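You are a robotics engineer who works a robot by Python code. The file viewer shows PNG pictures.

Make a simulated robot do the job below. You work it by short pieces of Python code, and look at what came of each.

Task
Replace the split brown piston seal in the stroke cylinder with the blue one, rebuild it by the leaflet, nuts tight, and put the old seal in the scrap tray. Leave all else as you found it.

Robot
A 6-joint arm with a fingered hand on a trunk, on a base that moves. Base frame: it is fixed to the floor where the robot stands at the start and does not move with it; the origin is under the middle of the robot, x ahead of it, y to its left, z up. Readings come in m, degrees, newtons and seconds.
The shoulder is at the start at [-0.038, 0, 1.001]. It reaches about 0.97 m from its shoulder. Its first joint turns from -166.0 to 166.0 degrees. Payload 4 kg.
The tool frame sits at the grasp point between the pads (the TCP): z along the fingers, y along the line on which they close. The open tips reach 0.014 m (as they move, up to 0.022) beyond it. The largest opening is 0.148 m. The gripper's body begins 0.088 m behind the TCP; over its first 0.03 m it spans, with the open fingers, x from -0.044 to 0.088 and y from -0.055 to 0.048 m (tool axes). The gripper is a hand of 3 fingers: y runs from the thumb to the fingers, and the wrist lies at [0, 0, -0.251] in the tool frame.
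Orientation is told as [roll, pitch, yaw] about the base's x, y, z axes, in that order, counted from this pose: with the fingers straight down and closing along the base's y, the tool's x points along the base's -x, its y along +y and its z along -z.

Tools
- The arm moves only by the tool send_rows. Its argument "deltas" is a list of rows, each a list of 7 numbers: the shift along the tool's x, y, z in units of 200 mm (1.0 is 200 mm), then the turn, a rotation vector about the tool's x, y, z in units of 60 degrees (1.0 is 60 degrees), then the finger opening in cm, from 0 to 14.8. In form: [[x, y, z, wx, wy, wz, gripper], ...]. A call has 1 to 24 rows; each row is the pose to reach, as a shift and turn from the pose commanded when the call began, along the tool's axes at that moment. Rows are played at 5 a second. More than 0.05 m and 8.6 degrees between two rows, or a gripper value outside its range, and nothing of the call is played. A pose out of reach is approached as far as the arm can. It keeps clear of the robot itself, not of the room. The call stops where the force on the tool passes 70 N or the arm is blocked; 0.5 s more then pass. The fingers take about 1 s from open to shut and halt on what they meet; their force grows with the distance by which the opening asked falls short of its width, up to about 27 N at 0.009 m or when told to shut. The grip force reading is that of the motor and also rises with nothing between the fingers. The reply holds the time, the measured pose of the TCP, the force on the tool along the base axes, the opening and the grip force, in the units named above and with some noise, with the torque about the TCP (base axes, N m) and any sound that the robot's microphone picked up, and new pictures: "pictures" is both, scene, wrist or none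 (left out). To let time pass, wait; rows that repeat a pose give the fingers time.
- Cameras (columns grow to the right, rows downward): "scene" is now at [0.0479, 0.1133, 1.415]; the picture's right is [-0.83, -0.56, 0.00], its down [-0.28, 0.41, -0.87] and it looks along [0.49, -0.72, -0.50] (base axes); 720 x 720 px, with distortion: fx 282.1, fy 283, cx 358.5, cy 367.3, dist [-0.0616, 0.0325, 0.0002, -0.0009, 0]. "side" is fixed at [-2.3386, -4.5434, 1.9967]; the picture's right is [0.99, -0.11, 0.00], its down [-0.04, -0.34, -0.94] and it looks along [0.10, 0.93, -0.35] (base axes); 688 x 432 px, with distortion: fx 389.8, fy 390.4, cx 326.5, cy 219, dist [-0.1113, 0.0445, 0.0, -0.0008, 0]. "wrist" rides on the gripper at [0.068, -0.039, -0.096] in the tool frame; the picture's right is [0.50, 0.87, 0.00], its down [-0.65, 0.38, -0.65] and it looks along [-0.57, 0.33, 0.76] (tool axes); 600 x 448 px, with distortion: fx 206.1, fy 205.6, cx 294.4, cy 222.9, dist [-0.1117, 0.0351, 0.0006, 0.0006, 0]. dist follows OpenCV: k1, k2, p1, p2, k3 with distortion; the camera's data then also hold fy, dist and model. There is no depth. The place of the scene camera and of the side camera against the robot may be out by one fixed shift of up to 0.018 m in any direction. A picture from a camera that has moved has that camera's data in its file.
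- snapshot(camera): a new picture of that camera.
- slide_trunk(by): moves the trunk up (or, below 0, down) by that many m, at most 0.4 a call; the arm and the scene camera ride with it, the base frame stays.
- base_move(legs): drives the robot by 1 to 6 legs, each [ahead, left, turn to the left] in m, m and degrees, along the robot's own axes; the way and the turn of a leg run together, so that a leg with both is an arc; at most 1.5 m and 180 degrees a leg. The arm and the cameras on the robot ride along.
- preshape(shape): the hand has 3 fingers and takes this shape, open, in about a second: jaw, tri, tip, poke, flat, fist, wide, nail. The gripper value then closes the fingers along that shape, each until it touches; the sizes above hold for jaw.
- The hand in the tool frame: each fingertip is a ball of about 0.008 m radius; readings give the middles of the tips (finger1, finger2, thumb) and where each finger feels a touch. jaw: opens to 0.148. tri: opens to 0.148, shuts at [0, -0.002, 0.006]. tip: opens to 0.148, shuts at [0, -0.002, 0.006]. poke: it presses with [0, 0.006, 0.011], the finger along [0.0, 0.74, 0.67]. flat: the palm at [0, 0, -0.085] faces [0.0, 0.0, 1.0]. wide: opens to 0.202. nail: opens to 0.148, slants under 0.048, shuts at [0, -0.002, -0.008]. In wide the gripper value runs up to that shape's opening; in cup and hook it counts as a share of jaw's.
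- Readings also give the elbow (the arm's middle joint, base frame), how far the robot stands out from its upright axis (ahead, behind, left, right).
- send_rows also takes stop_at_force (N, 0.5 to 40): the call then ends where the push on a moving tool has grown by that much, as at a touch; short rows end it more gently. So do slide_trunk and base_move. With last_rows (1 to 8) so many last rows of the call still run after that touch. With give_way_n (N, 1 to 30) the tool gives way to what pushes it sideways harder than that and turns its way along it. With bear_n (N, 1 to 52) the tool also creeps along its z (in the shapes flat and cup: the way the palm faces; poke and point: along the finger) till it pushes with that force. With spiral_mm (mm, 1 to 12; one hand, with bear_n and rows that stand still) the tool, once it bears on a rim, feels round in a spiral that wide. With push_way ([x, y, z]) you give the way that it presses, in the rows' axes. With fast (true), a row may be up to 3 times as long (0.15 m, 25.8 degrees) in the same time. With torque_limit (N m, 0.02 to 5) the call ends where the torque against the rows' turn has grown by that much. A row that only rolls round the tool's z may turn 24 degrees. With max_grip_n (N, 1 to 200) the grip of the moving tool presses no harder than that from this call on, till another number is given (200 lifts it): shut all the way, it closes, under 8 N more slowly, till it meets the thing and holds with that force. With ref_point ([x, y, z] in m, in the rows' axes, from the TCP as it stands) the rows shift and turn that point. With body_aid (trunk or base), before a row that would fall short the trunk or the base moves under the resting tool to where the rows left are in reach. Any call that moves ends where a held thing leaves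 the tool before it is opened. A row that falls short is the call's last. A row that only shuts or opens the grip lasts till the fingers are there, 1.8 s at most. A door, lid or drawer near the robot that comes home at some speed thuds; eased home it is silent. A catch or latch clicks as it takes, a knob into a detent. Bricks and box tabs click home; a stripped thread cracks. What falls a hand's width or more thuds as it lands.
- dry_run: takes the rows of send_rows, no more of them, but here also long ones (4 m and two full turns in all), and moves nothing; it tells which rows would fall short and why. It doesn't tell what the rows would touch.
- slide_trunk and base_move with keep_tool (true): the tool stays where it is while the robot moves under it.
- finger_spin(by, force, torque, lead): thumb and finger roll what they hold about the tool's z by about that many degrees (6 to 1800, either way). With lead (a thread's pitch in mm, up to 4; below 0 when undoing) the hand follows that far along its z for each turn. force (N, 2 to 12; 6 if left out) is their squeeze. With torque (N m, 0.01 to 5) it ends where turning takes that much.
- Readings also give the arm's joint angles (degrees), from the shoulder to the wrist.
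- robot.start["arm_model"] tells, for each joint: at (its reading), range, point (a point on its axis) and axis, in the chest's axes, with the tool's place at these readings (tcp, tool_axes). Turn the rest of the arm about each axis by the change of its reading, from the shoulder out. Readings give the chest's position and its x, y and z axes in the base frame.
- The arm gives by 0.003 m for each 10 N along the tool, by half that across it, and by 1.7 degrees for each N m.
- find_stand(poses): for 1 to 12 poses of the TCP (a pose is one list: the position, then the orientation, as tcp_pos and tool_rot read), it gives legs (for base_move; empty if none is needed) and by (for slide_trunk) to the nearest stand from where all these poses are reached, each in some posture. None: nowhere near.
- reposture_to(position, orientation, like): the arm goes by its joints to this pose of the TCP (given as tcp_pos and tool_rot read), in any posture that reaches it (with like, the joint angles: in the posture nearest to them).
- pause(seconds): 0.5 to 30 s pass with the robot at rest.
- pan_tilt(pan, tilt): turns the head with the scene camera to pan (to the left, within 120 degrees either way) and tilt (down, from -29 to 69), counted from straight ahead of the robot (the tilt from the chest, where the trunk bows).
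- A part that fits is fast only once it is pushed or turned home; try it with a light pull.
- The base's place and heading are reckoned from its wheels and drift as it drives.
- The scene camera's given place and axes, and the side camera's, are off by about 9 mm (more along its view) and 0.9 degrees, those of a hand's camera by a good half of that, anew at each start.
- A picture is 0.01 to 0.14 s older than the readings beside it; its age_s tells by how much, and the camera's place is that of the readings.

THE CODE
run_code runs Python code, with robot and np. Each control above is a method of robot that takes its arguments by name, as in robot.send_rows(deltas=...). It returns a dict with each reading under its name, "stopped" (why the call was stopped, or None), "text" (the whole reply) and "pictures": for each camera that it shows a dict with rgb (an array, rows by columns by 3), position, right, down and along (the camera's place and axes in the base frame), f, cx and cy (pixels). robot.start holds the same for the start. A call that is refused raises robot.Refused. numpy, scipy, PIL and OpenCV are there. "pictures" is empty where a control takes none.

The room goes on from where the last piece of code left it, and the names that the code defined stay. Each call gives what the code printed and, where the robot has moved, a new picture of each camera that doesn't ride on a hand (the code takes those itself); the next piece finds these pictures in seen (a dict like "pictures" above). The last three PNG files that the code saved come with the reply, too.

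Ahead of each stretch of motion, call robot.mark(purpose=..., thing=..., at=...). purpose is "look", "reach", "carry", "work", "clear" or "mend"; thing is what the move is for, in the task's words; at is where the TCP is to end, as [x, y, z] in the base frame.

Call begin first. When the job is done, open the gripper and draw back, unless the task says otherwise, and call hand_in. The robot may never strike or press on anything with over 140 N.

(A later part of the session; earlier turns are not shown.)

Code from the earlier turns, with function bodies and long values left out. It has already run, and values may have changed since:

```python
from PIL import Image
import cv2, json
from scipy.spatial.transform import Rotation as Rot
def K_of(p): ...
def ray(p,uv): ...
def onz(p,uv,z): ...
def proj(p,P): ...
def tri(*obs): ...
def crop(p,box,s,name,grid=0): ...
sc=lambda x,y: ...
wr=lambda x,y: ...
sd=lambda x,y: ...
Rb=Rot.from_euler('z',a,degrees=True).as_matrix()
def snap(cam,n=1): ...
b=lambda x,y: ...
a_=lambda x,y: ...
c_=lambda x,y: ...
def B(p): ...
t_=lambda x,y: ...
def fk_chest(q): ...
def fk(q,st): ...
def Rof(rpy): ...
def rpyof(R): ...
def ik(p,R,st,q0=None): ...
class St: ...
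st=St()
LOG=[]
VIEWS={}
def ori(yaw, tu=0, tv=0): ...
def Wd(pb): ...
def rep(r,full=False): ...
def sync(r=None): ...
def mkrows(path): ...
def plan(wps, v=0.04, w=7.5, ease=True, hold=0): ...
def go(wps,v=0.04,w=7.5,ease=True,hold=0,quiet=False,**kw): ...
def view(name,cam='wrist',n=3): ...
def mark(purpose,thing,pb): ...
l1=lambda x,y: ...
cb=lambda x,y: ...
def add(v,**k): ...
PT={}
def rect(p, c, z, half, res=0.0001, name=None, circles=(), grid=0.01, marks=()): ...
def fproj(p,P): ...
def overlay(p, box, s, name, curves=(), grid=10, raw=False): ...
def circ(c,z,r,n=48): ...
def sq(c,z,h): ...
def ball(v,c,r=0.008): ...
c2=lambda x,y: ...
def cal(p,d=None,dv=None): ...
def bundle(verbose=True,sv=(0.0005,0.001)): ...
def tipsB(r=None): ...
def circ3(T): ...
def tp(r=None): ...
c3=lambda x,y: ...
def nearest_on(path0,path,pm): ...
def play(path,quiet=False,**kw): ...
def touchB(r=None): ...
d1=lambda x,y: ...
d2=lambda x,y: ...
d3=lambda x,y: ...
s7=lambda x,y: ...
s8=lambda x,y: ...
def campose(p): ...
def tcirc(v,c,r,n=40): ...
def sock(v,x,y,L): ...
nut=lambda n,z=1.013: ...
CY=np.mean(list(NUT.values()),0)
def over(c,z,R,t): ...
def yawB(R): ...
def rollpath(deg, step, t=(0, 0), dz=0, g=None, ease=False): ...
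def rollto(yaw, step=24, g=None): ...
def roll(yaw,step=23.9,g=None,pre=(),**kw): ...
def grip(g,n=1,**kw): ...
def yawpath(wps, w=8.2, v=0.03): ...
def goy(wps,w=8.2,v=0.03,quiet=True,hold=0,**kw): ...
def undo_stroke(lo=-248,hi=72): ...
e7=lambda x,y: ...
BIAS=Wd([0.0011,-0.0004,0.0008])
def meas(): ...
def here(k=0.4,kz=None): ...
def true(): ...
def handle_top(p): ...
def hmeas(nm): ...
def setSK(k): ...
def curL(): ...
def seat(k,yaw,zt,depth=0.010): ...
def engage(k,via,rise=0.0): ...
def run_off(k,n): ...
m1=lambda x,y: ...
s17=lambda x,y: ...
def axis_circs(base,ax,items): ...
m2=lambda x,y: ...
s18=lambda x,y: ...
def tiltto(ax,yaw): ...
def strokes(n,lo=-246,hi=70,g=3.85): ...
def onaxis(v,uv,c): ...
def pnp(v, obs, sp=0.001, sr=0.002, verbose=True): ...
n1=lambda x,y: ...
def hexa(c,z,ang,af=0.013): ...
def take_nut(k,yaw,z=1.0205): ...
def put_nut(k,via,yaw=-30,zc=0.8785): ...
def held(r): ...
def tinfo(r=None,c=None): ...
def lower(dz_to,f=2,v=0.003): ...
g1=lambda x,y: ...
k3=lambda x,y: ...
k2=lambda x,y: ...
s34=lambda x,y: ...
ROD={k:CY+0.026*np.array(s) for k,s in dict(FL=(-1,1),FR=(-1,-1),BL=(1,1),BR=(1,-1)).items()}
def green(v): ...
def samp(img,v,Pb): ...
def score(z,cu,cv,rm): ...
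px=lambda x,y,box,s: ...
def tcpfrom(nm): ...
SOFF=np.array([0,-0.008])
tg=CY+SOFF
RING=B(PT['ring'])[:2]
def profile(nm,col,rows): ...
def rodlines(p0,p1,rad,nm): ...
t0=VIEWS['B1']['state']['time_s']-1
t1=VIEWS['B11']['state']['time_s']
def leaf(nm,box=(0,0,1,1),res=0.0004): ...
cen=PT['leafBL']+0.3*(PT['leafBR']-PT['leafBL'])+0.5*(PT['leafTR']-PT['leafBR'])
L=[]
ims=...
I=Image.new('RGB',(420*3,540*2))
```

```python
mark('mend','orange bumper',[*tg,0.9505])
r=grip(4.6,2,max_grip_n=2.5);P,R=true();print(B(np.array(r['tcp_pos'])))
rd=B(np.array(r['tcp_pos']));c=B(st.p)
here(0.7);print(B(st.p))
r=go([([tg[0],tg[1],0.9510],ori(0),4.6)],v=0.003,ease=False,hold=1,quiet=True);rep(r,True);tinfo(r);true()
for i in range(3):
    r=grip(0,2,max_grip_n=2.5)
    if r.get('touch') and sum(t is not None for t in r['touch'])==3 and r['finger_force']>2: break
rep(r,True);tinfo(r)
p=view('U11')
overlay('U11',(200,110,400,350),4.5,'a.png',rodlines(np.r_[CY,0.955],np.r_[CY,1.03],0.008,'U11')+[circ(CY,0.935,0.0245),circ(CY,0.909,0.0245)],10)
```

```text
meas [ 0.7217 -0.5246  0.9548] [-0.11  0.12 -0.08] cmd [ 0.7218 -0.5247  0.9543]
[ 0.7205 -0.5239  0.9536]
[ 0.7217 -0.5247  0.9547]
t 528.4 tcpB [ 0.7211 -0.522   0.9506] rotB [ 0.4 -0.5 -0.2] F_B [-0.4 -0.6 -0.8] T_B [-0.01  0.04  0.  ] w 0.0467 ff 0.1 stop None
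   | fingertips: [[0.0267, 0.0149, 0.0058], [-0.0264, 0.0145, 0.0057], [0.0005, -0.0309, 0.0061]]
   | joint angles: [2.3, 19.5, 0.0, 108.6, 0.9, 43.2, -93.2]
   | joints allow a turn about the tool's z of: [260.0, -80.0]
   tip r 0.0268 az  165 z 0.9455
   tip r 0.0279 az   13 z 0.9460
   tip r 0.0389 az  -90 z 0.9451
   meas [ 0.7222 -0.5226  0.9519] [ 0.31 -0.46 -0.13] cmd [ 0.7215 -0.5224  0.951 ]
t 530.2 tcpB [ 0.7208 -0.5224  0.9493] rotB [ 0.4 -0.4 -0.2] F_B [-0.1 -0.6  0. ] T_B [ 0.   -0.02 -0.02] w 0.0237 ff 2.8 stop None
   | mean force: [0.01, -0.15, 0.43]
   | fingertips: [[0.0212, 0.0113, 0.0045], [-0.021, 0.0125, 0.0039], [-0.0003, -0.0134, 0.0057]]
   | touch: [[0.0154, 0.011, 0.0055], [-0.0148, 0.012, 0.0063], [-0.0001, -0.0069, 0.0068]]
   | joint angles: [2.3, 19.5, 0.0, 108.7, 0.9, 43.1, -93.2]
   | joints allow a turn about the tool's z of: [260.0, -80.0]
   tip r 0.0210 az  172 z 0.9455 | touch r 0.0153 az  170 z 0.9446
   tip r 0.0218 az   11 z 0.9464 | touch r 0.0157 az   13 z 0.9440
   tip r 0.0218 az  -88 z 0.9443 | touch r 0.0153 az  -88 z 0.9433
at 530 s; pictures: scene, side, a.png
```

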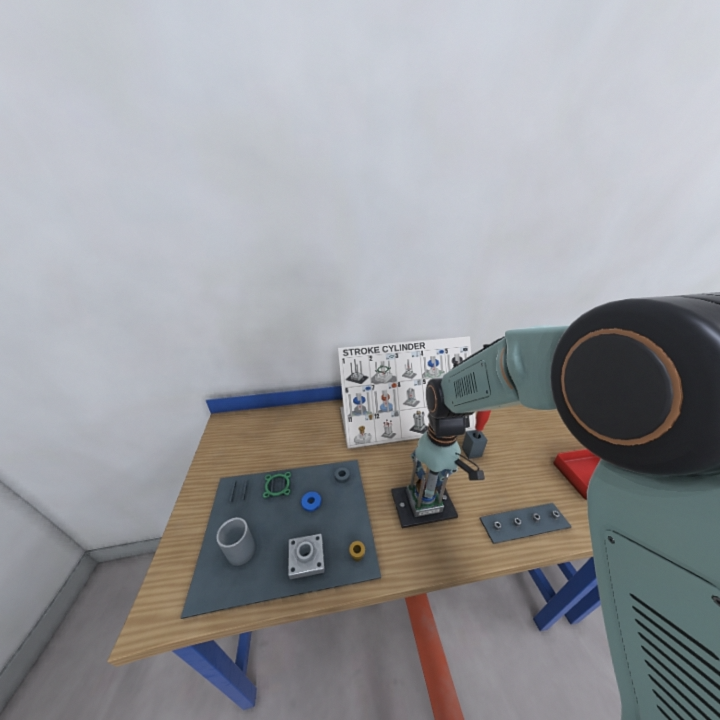

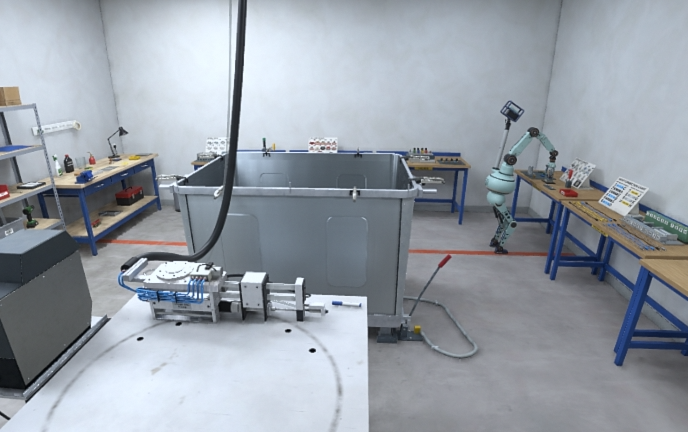

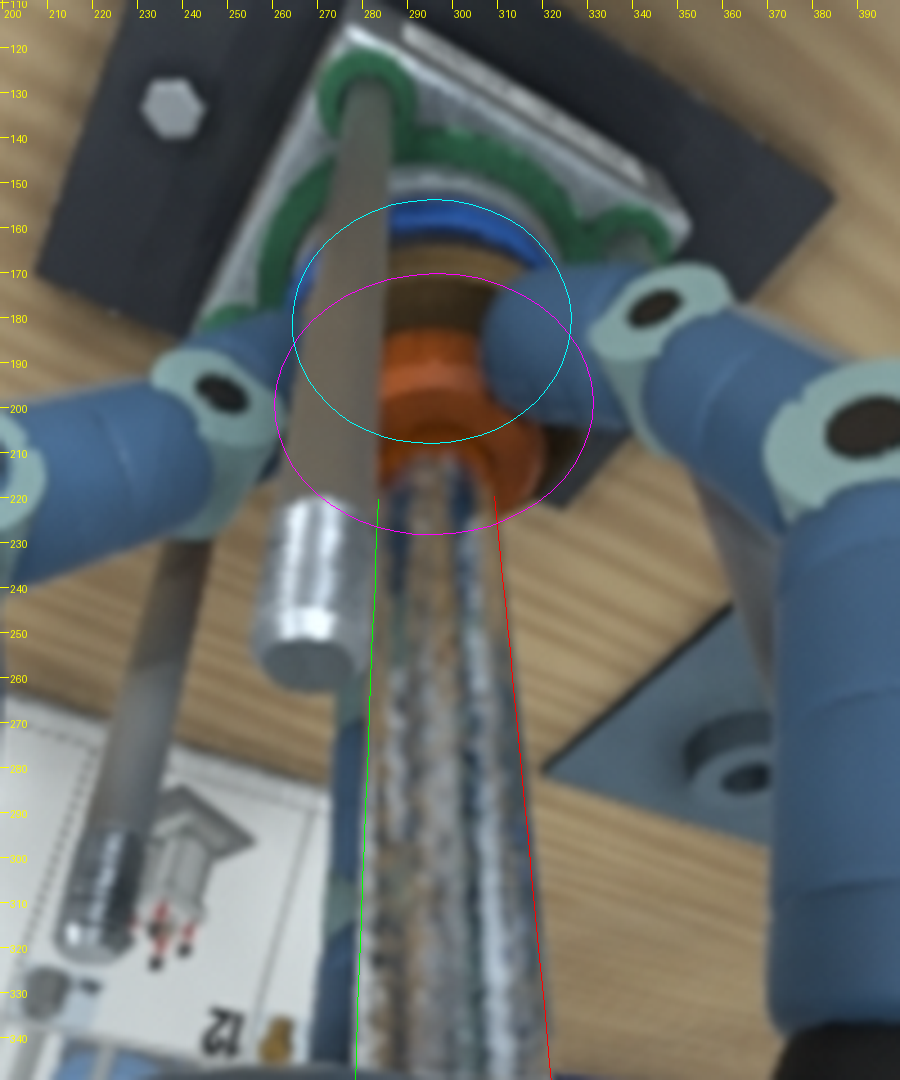

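```python
mark('carry','orange bumper',[*(RING+SOFF),0.896])
c=B(st.p)
r=go([([c[0],c[1],c[2]+0.003],None,0)],v=0.001,ease=False,hold=3,quiet=True);rep(r,True);tinfo(r)
p=view('U12')
def montage(names,box,s,file,cols=3):
    w,h=int((box[2]-box[0])*s),int((box[3]-box[1])*s);I=Image.new('RGB',(w*min(cols,len(names)),h*((len(names)+cols-1)//cols)))
    for i,n in enumerate(names): I.paste(Image.fromarray(VIEWS[n]['rgb']).crop(box).resize((w,h),Image.LANCZOS),((i%cols)*w,(i//cols)*h))
    I.save(file)
montage(['U11','U12'],(262,135,335,232),8,'a.png')
```

```text
t 531.7 tcpB [ 0.7208 -0.5224  0.9524] rotB [ 0.4 -0.4 -0.2] F_B [ 0.7 -0.9 -1.3] T_B [-0.01  0.04 -0.01] w 0.0225 ff 2.7 stop None
   | mean force: [-0.51, -1.0, -1.15]
   | fingertips: [[0.0214, 0.0111, 0.0063], [-0.0208, 0.0125, 0.0066], [-0.0003, -0.0134, 0.0057]]
   | touch: [[0.0144, 0.011, 0.008], [-0.0147, 0.0113, 0.0082], [0.0013, -0.0061, 0.0077]]
   | joint angles: [2.3, 19.2, 0.0, 108.7, 0.9, 43.4, -93.2]
   | joints allow a turn about the tool's z of: [260.0, -80.0]
   tip r 0.0212 az  172 z 0.9468 | touch r 0.0142 az  169 z 0.9452
   tip r 0.0216 az   11 z 0.9468 | touch r 0.0155 az   11 z 0.9452
   tip r 0.0218 az  -88 z 0.9474 | touch r 0.0145 az  -94 z 0.9454
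at 532 s; pictures: scene, side, a.png
```

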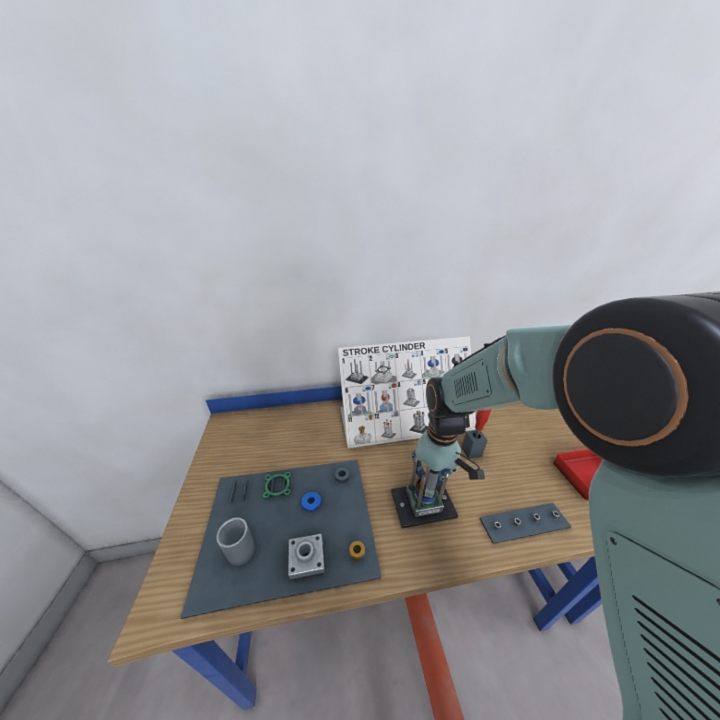

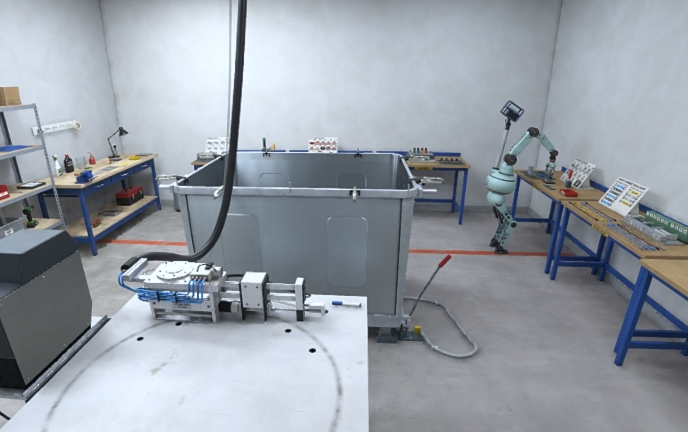

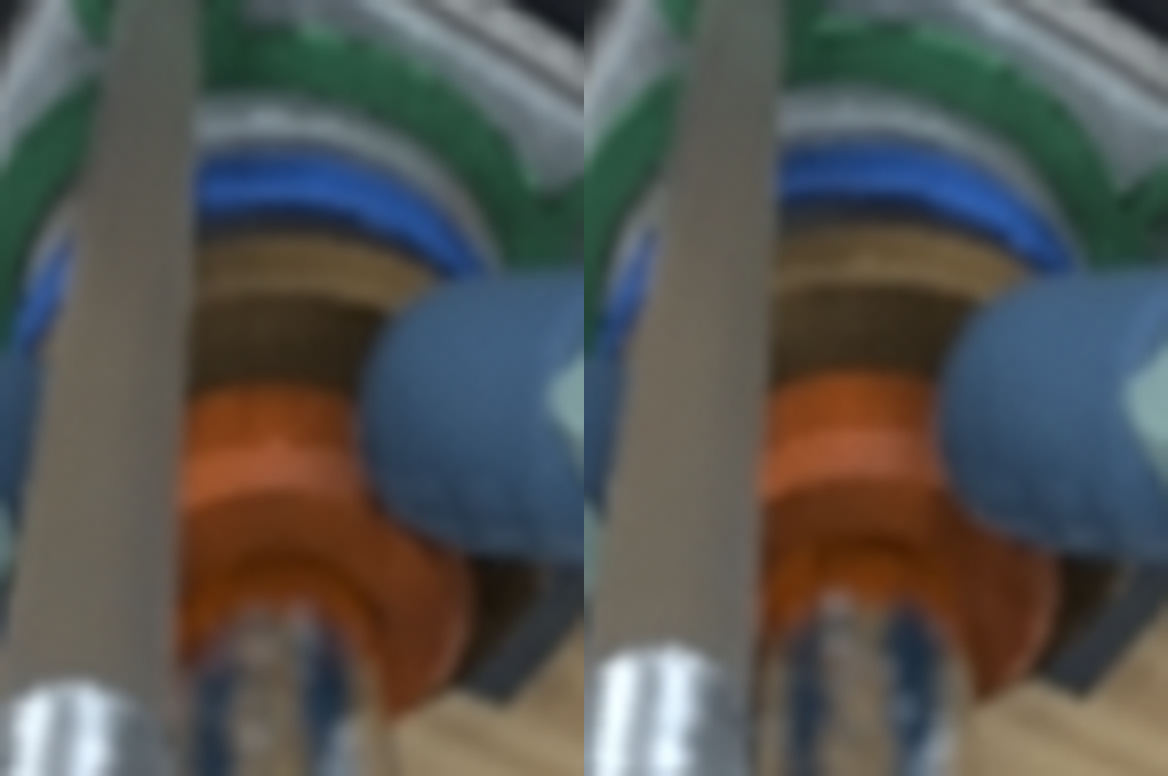

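```python
ims=[]
for n in ['L1','D13','D2','D1','D12','D6']:
    im=leaf(n,(0.19,0.08,0.79,0.42),0.00025);ims.append(im)
I=np.vstack(ims[:3]);Image.fromarray(I).save('a.png');Image.fromarray(np.vstack(ims[3:])).save('b.png')
crop(VIEWS['S42'],(408,475,448,515),22,'c.png',5)
```

```text
at 532 s; pictures: a.png, b.png, c.png
```

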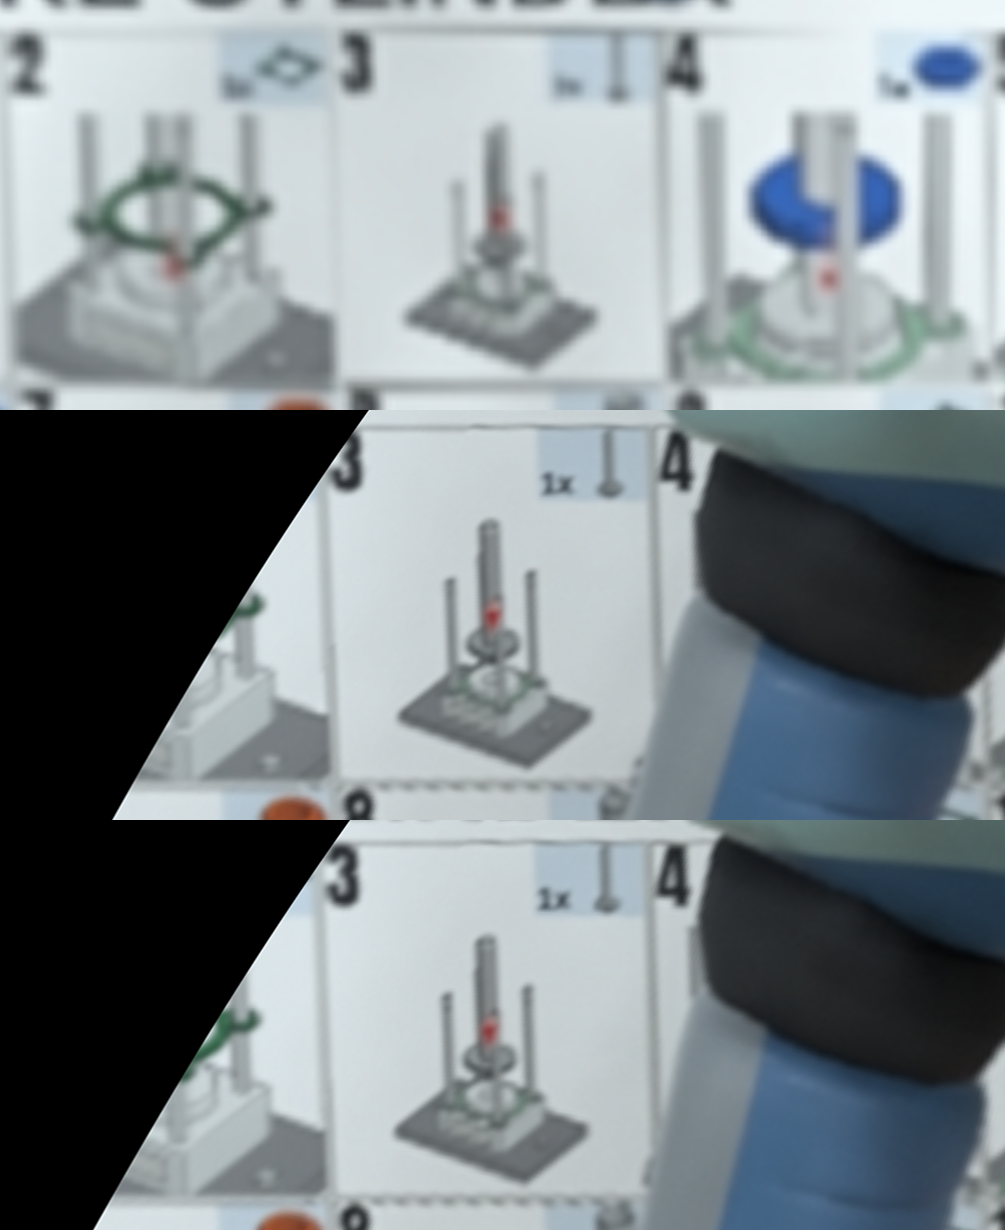

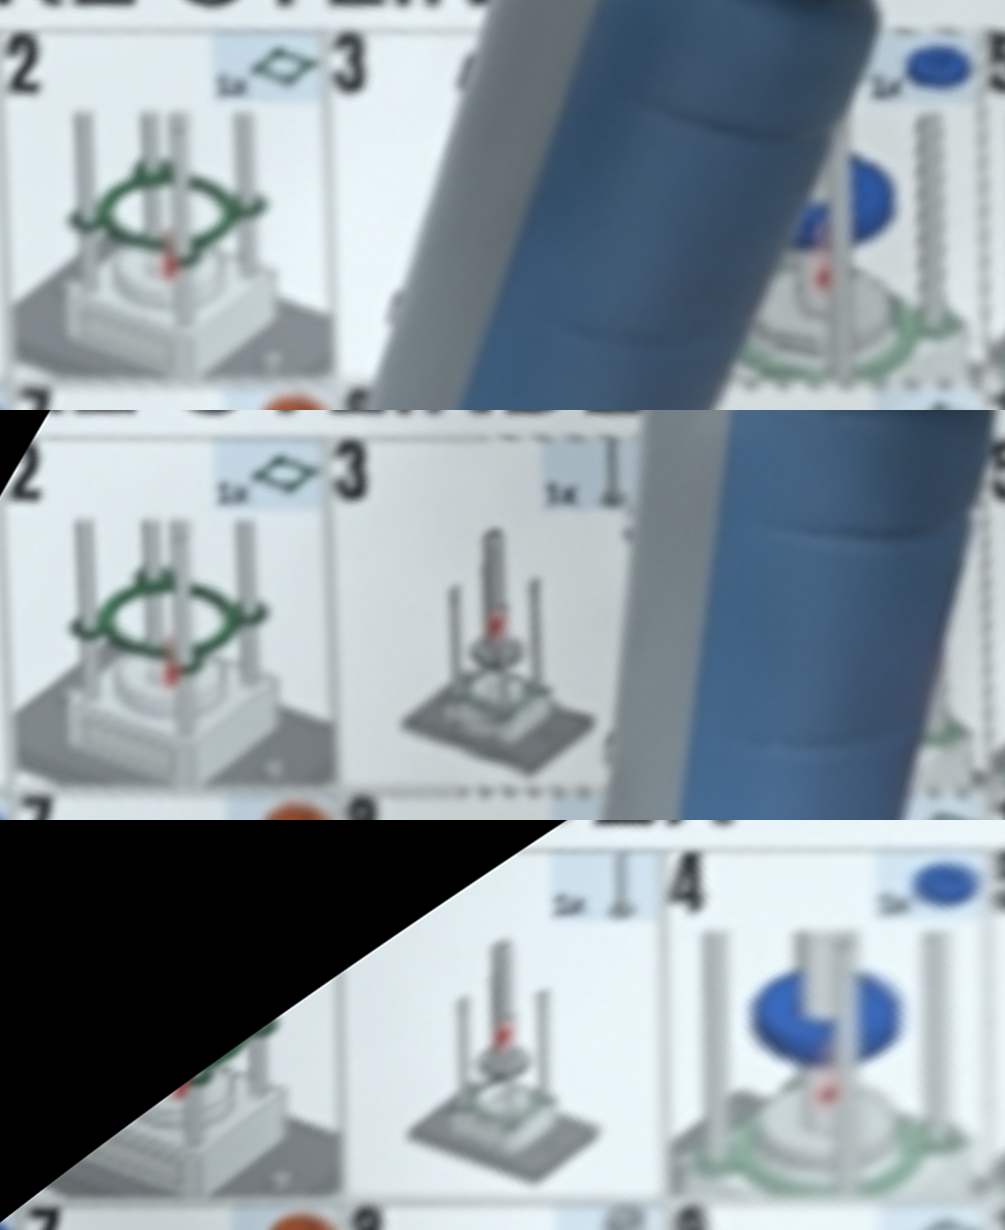

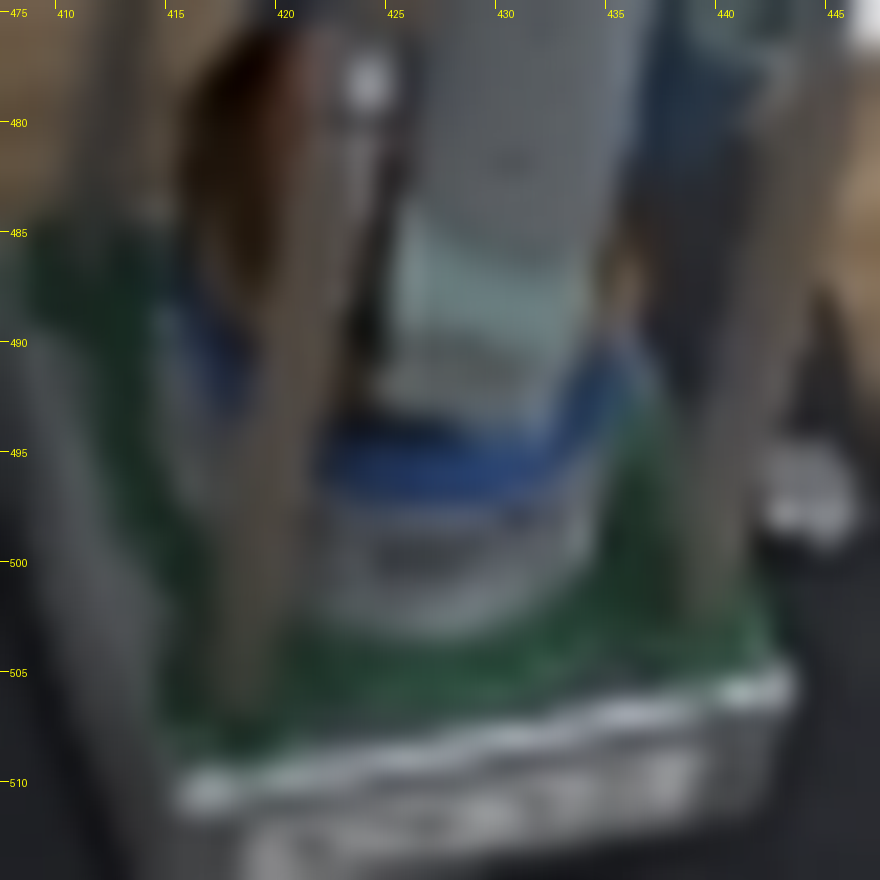

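```python
hp=CY+np.array([0,-0.0125])
mark('mend','orange bumper',[*hp,0.9495])
r=grip(4.4,2,max_grip_n=2.5)
here(0.5);print(B(st.p),rpyof(Rb.T@st.R))
r=go([([hp[0],hp[1],0.9512],ori(0),4.4)],v=0.003,ease=False,hold=1,quiet=True);rep(r,True);tinfo(r);true()
for i in range(2):
    r=grip(1.1,2,max_grip_n=2.5)
rep(r,True);tinfo(r)
p=view('U13');crop(p,(200,110,400,350),4.5,'a.png',10)
```

```text
[ 0.7216 -0.5223  0.9536] [ 0.1467 -0.1906 -0.0448]
t 533.7 tcpB [ 0.7198 -0.5262  0.951 ] rotB [-0.1  0.3 -0.1] F_B [-0.2  0.6 -0.4] T_B [-0.04 -0.02  0.02] w 0.0445 ff 0.1 stop None
   | fingertips: [[0.0266, 0.0156, 0.0059], [-0.0266, 0.0146, 0.0057], [-0.0002, -0.0295, 0.0064]]
   | joint angles: [2.5, 19.6, 0.0, 108.4, 0.3, 43.8, -93.1]
   | joints allow a turn about the tool's z of: [260.0, -80.0]
   tip r 0.0275 az  173 z 0.9460
   tip r 0.0260 az    5 z 0.9459
   tip r 0.0418 az  -91 z 0.9455
   meas [ 0.7204 -0.526   0.9514] [-0.08  0.27 -0.04] cmd [ 0.7215 -0.5268  0.9512]
t 539.6 tcpB [ 0.7198 -0.5261  0.951 ] rotB [-0.1  0.2 -0.1] F_B [ 0.7  0.3 -0.9] T_B [ 0.   -0.07  0.03] w 0.0323 ff 2.6 stop None
   | mean force: [0.75, 1.0, -0.6]
   | fingertips: [[0.0205, 0.0105, 0.0067], [-0.0213, 0.0123, 0.0057], [0.0002, -0.0221, 0.0049]]
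   | touch: [[0.0141, 0.0105, 0.0055], [-0.0164, 0.0117, 0.0072], -]
   | joint angles: [2.5, 19.6, 0.0, 108.4, 0.3, 43.7, -93.0]
   | joints allow a turn about the tool's z of: [260.0, -80.0]
   tip r 0.0211 az -176 z 0.9452 | touch r 0.0148 az -174 z 0.9463
   tip r 0.0207 az    0 z 0.9460 | touch r 0.0158 az   -2 z 0.9445
   tip r 0.0343 az  -91 z 0.9469
at 540 s; pictures: scene, side, a.png
```

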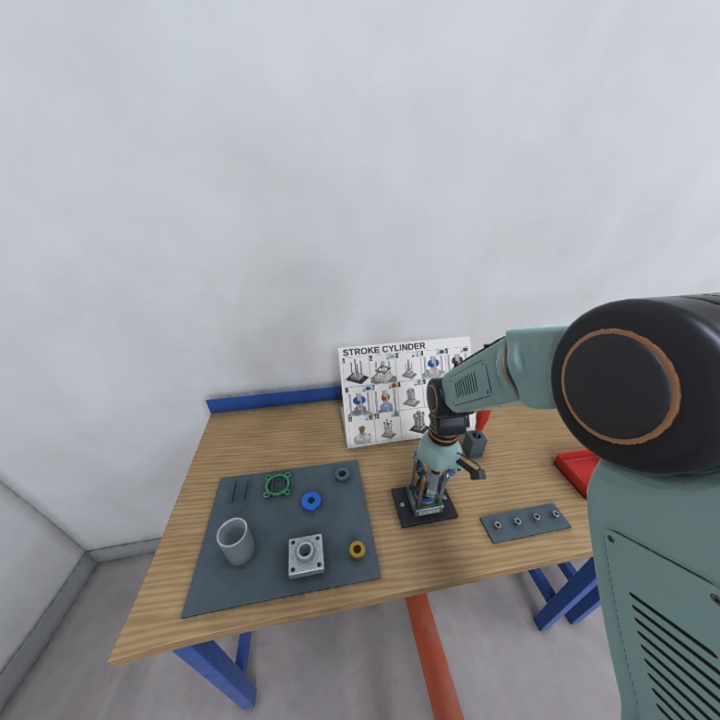

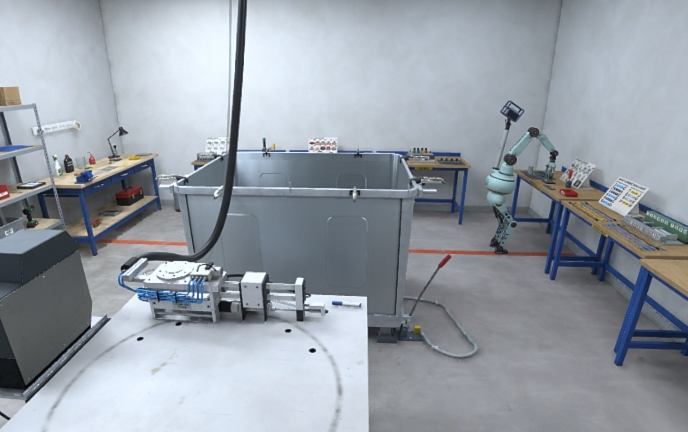

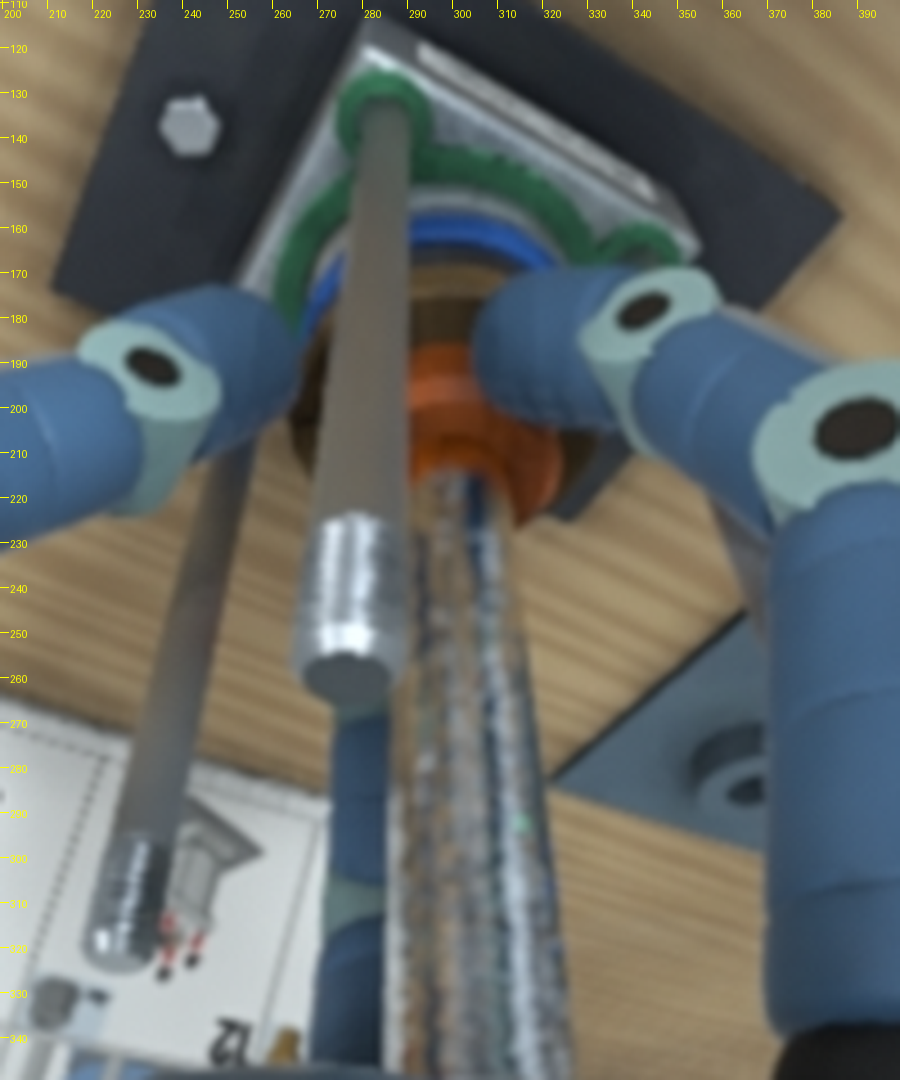

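```python
c=B(st.p)
r=go([([c[0]+0.0003,c[1]+0.0018,c[2]-0.0038],None,1.1)],v=0.0021,ease=False,hold=1,quiet=True);rep(r,True);tinfo(r)
r=grip(1.0,2,max_grip_n=20);rep(r,True);tinfo(r)
p=view('U14');crop(p,(200,110,400,350),4.5,'a.png',10)
```

```text
t 543.1 tcpB [ 0.7201 -0.5243  0.9498] rotB [-0.  -0.1 -0.2] F_B [-1.3 -0.3  7. ] T_B [ 0.1  -0.01 -0.01] w 0.0333 ff 2.4 stop None
   | fingertips: [[0.0215, 0.0101, 0.005], [-0.0214, 0.0099, 0.0042], [0.0002, -0.0221, 0.0049]]
   | touch: [[0.0159, 0.012, 0.0102], [-0.0172, 0.0119, 0.0117], -]
   | joint angles: [2.4, 19.9, 0.0, 108.2, 0.5, 43.6, -93.1]
   | joints allow a turn about the tool's z of: [260.0, -80.0]
   tip r 0.0218 az -180 z 0.9456 | touch r 0.0162 az  174 z 0.9404
   tip r 0.0211 az   -1 z 0.9464 | touch r 0.0170 az    5 z 0.9389
   tip r 0.0325 az  -91 z 0.9457
t 544.4 tcpB [ 0.7201 -0.5232  0.9478] rotB [ 0.   0.  -0.2] F_B [-0.3  4.1  3.1] T_B [0.06 0.02 0.01] w 0.0302 ff 20.1 stop None
   | mean force: [-0.06, 2.81, 4.04]
   | fingertips: [[0.019, 0.0073, 0.0038], [-0.0206, 0.0084, 0.0037], [-0.0006, -0.0104, 0.0009]]
   | touch: [[0.0153, 0.0073, 0.0049], [-0.0146, 0.0082, 0.0057], [0.0001, -0.0062, 0.0032]]
   | joint angles: [2.3, 20.0, 0.0, 108.3, 0.5, 43.6, -92.9]
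   | joints allow a turn about the tool's z of: [260.0, -80.0]
   tip r 0.0194 az -174 z 0.9448 | touch r 0.0157 az -173 z 0.9437
   tip r 0.0203 az   -3 z 0.9449 | touch r 0.0143 az   -4 z 0.9429
   tip r 0.0196 az  -89 z 0.9477 | touch r 0.0155 az  -92 z 0.9454
at 544 s; pictures: scene, side, a.png
```

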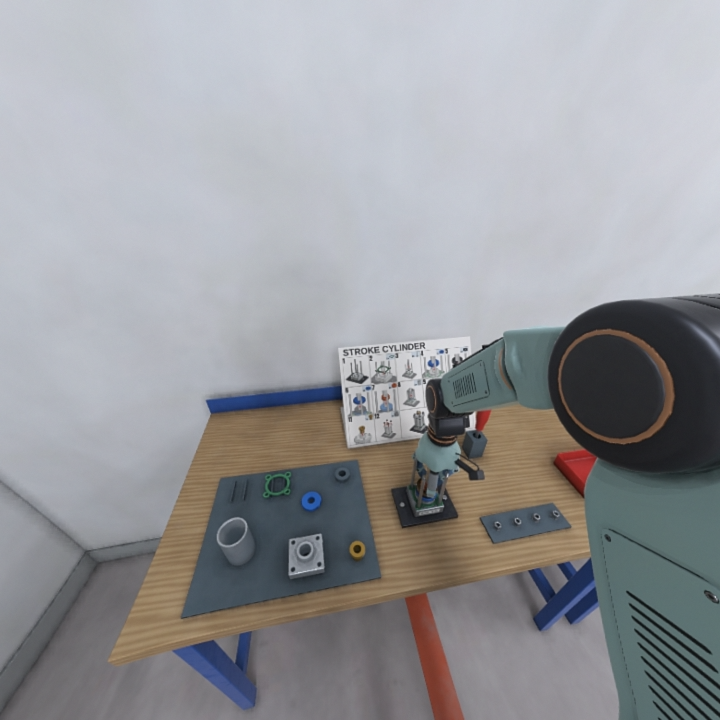

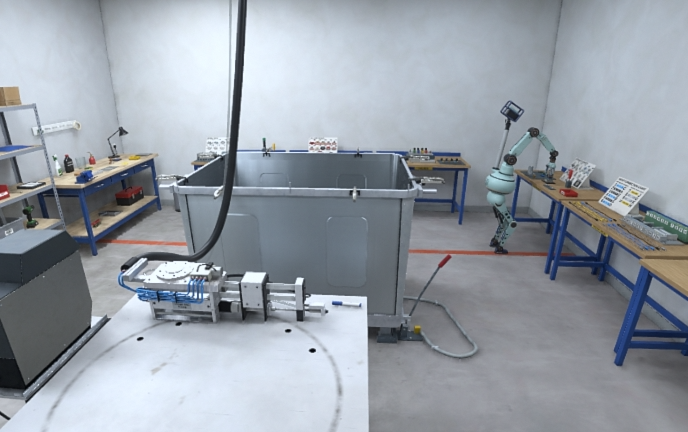

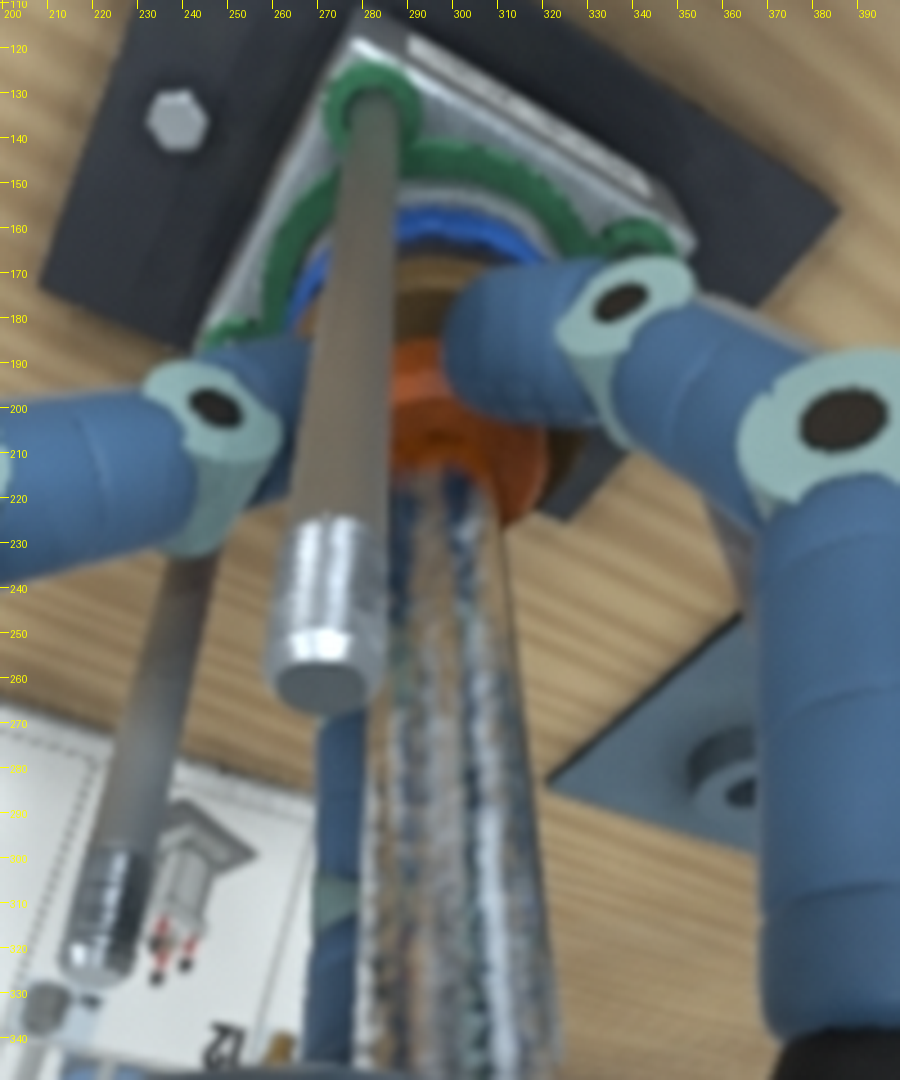

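```python
c=B(st.p)
r=go([([c[0],c[1],c[2]+0.0055],None,1.0)],v=0.0014,ease=False,hold=3,quiet=True);rep(r,True);tinfo(r)
p=view('U15');montage(['U14','U15'],(255,135,335,345),5,'a.png')
```

```text
t 545.9 tcpB [ 0.7204 -0.5241  0.9509] rotB [-0.1  0.2 -0.1] F_B [-0.9  1.  -3.1] T_B [0.02 0.02 0.02] w 0.0297 ff 20.2 stop None
   | mean force: [-0.51, 0.98, -3.64]
   | fingertips: [[0.019, 0.0073, 0.0038], [-0.0206, 0.0084, 0.0037], [-0.0006, -0.0104, 0.0009]]
   | touch: [[0.0154, 0.0071, 0.0031], [-0.0155, 0.0082, 0.0044], [0.0001, -0.0061, 0.0038]]
   | joint angles: [2.3, 19.7, 0.0, 108.1, 0.3, 44.1, -92.8]
   | joints allow a turn about the tool's z of: [260.0, -80.0]
   tip r 0.0192 az -171 z 0.9480 | touch r 0.0157 az -169 z 0.9486
   tip r 0.0207 az   -5 z 0.9479 | touch r 0.0156 az   -8 z 0.9472
   tip r 0.0206 az  -88 z 0.9508 | touch r 0.0164 az  -90 z 0.9479
at 546 s; pictures: scene, side, a.png
```

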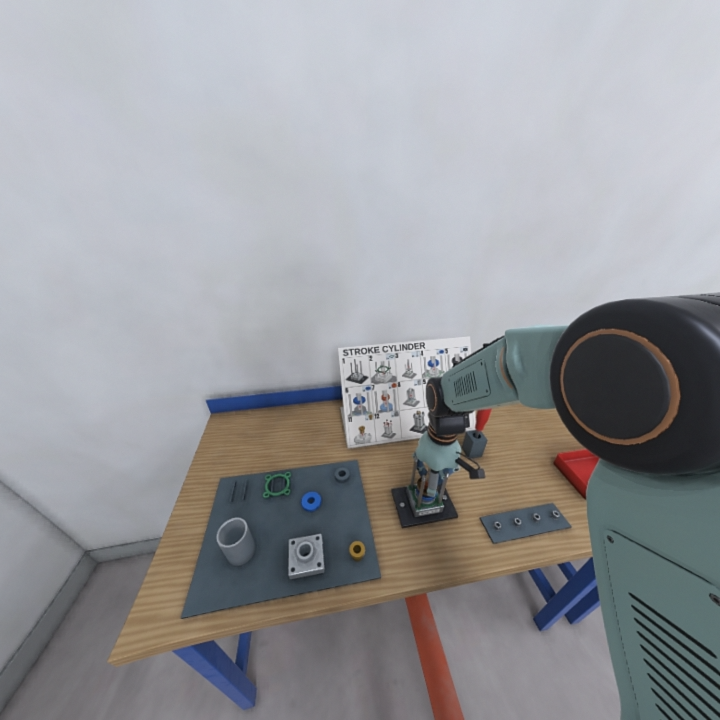

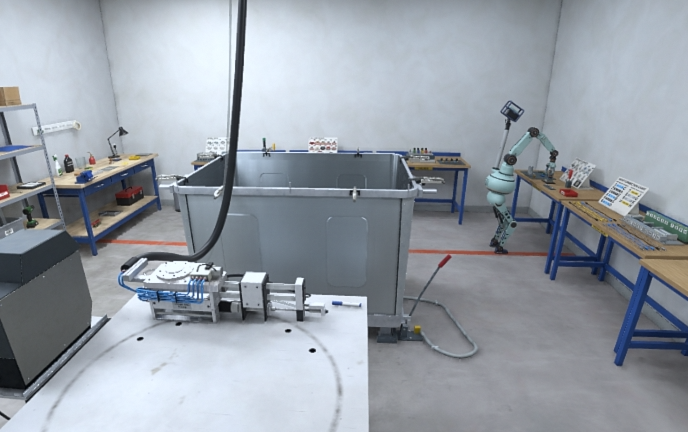

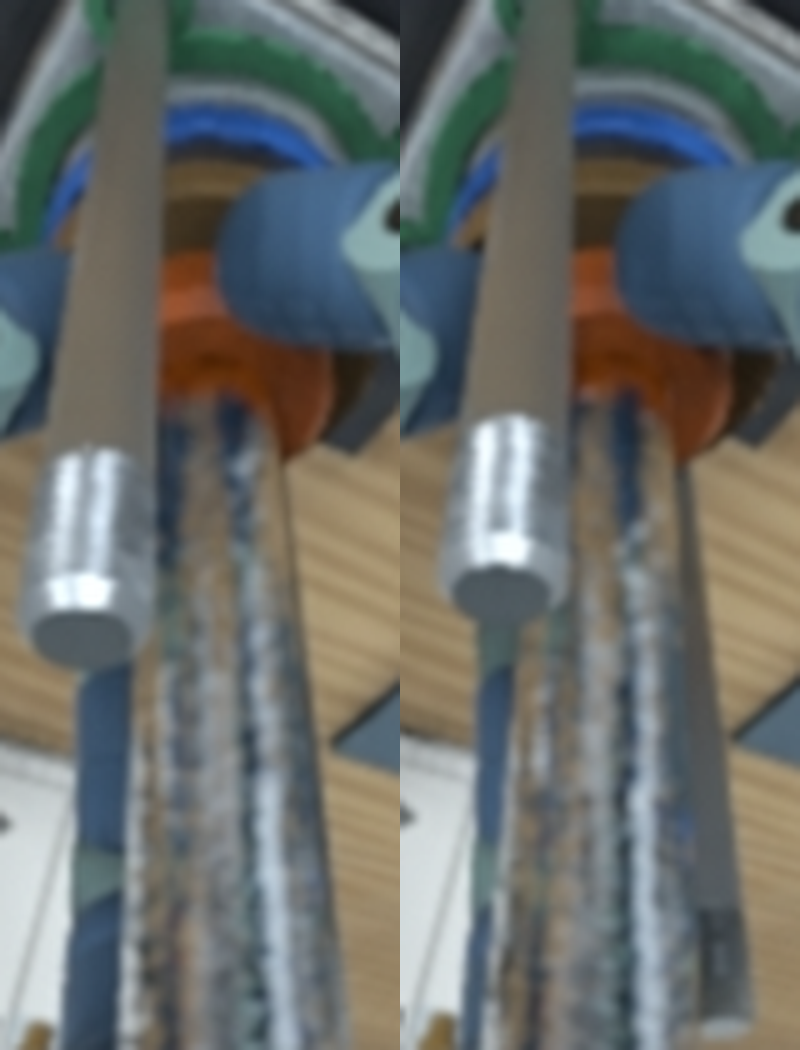

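```python
def pivot(piv,axis,deg,shift=(0,0,0),step=2.0,g=None,hold=2,**kw):
    # turn the tool about a bench point/axis while shifting
    n=max(1,int(np.ceil(abs(deg)/step)),int(np.ceil(np.linalg.norm(shift)/0.002)));P0=st.p.copy();R0_=st.R.copy();pv=Wd(piv);ax=Rb@np.array(axis,float);path=[]
    for i in range(1,n+1):
        D=Rot.from_rotvec(ax*np.radians(deg*i/n)).as_matrix();path.append((pv+D@(P0-pv)+Rb@np.array(shift)*i/n,D@R0_,st.g if g is None else g))
    return play(path+[path[-1]]*hold,quiet=True,**kw)
mark('work','orange bumper',[*hp,0.949])
c=B(st.p);print(c)
T=tipsB(st.r)+B(BIAS)-(B(np.array(st.r['tcp_pos']))+B(BIAS))+c;print(T)
piv=(T[0]+T[1])/2
r=pivot(piv,[1,0,0],10,shift=(0,0.0012,-0.002),hold=3);rep(r,True);tinfo(r)
p=view('U16');crop(p,(200,110,400,350),4.5,'a.png',10)
```

```text
[ 0.7218 -0.525   0.9529]
[[ 0.7028 -0.5177  0.9492]
 [ 0.7424 -0.5167  0.9491]
 [ 0.7224 -0.5355  0.952 ]]
t 547.7 tcpB [ 0.7204 -0.5226  0.9492] rotB [ 9.8 -0.2  0.3] F_B [-1.7 -0.9 -1.1] T_B [-0.1  -0.02 -0.01] w 0.0293 ff 19.9 stop None
   | mean force: [-1.13, -0.58, -1.35]
   | fingertips: [[0.0192, 0.008, 0.0046], [-0.0206, 0.0084, 0.0037], [-0.0006, -0.0104, 0.0009]]
   | touch: [[0.0147, 0.0067, 0.0054], [-0.0146, 0.0081, 0.0061], [-0.0001, -0.0054, 0.0036]]
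   | joint angles: [7.6, 20.7, 0.0, 107.7, 15.2, 45.7, -109.2]
   | joints allow a turn about the tool's z of: [280.0, -60.0]
   tip r 0.0192 az -180 z 0.9468 | touch r 0.0148 az -175 z 0.9458
   tip r 0.0206 az    1 z 0.9479 | touch r 0.0146 az    2 z 0.9454
   tip r 0.0188 az  -88 z 0.9473 | touch r 0.0134 az  -89 z 0.9455
at 548 s; pictures: scene, side, a.png
```

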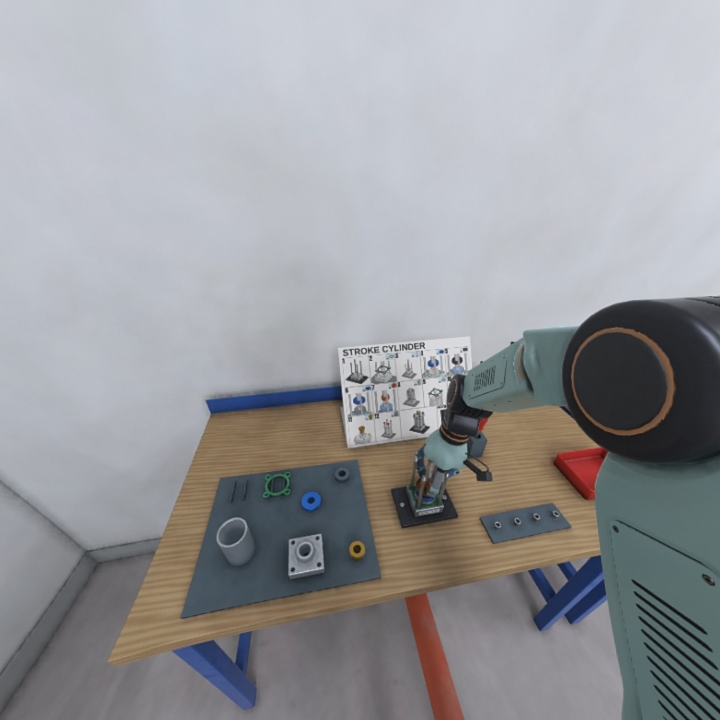

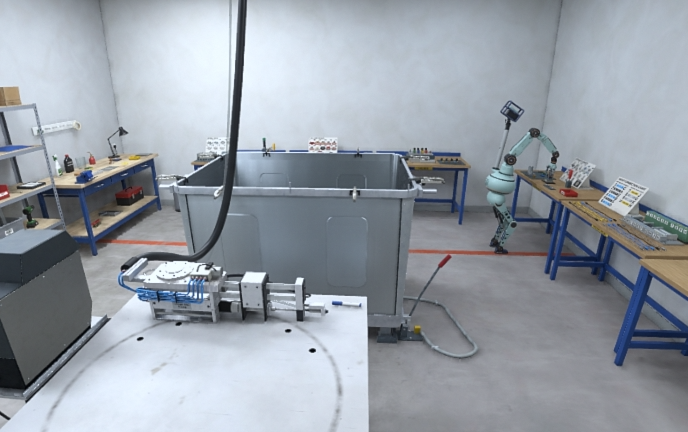

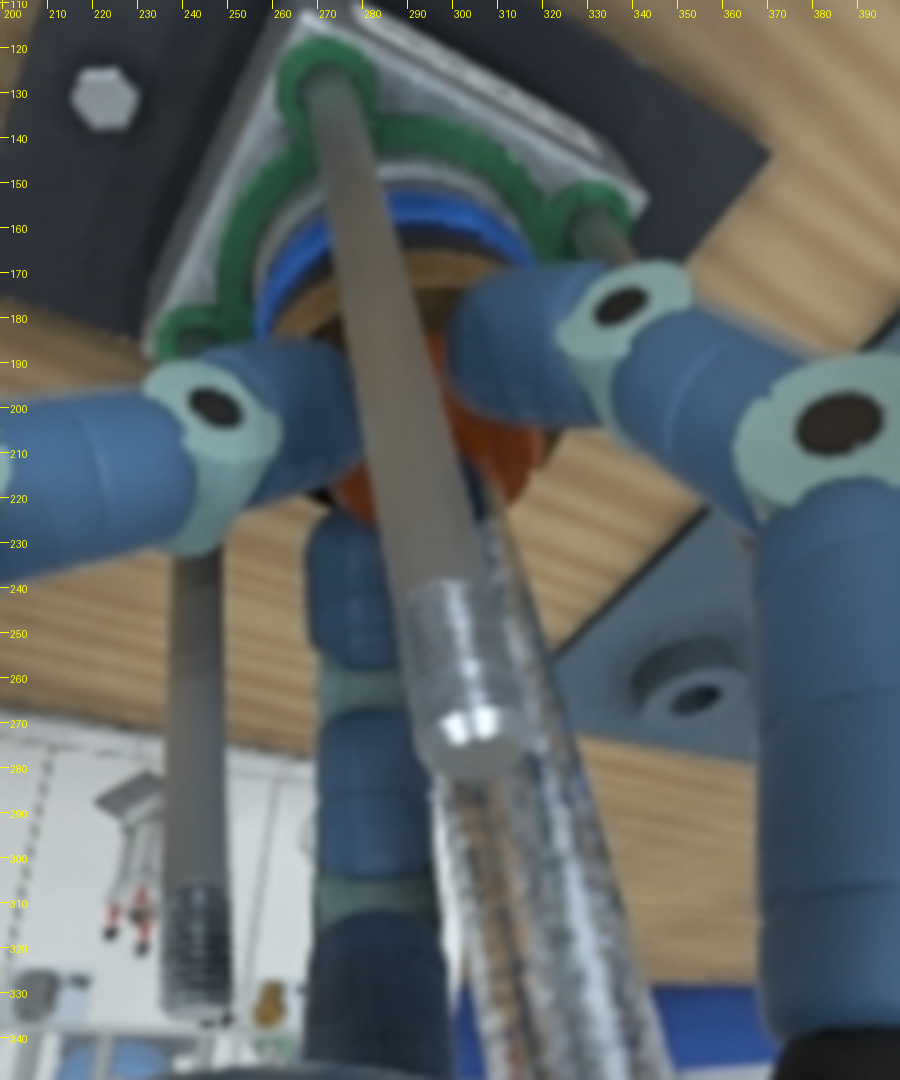

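```python
bx=(200,110)
pnp('U16',[('boltR',px(105,99,bx,4.5)),('plFL',px(773,154,bx,4.5)),('ring',px(696,700,bx,4.5))],sp=0.002,sr=0.003);print(tcpfrom('U16'))
cv=rodlines(np.r_[CY,0.955],np.r_[CY,1.03],0.008,'U16')+[circ(CY,0.8985,0.031),circ(CY,0.935,0.0235),circ(CY,0.9085,0.0245),circ(CY,0.944,0.0160),circ(ROD['FR'],1.012,0.0035),circ(ROD['BR'],1.012,0.0035)]
overlay('U16',(220,120,370,350),5,'a.png',cv,10)
s=view('S43','scene',6);crop(s,(400,440,470,520),12,'b.png',10)
```

```text
U16 dv [-0.3 -1.8  2. ] [-0.03  0.02 -0.09] res [[0.1, 0.1], [-0.2, -0.4], [0.0, 0.2]]
(array([ 0.7219, -0.5242,  0.9479]), array([ 9.8938, -0.1882,  0.4455]))
at 548 s; pictures: a.png, b.png
```

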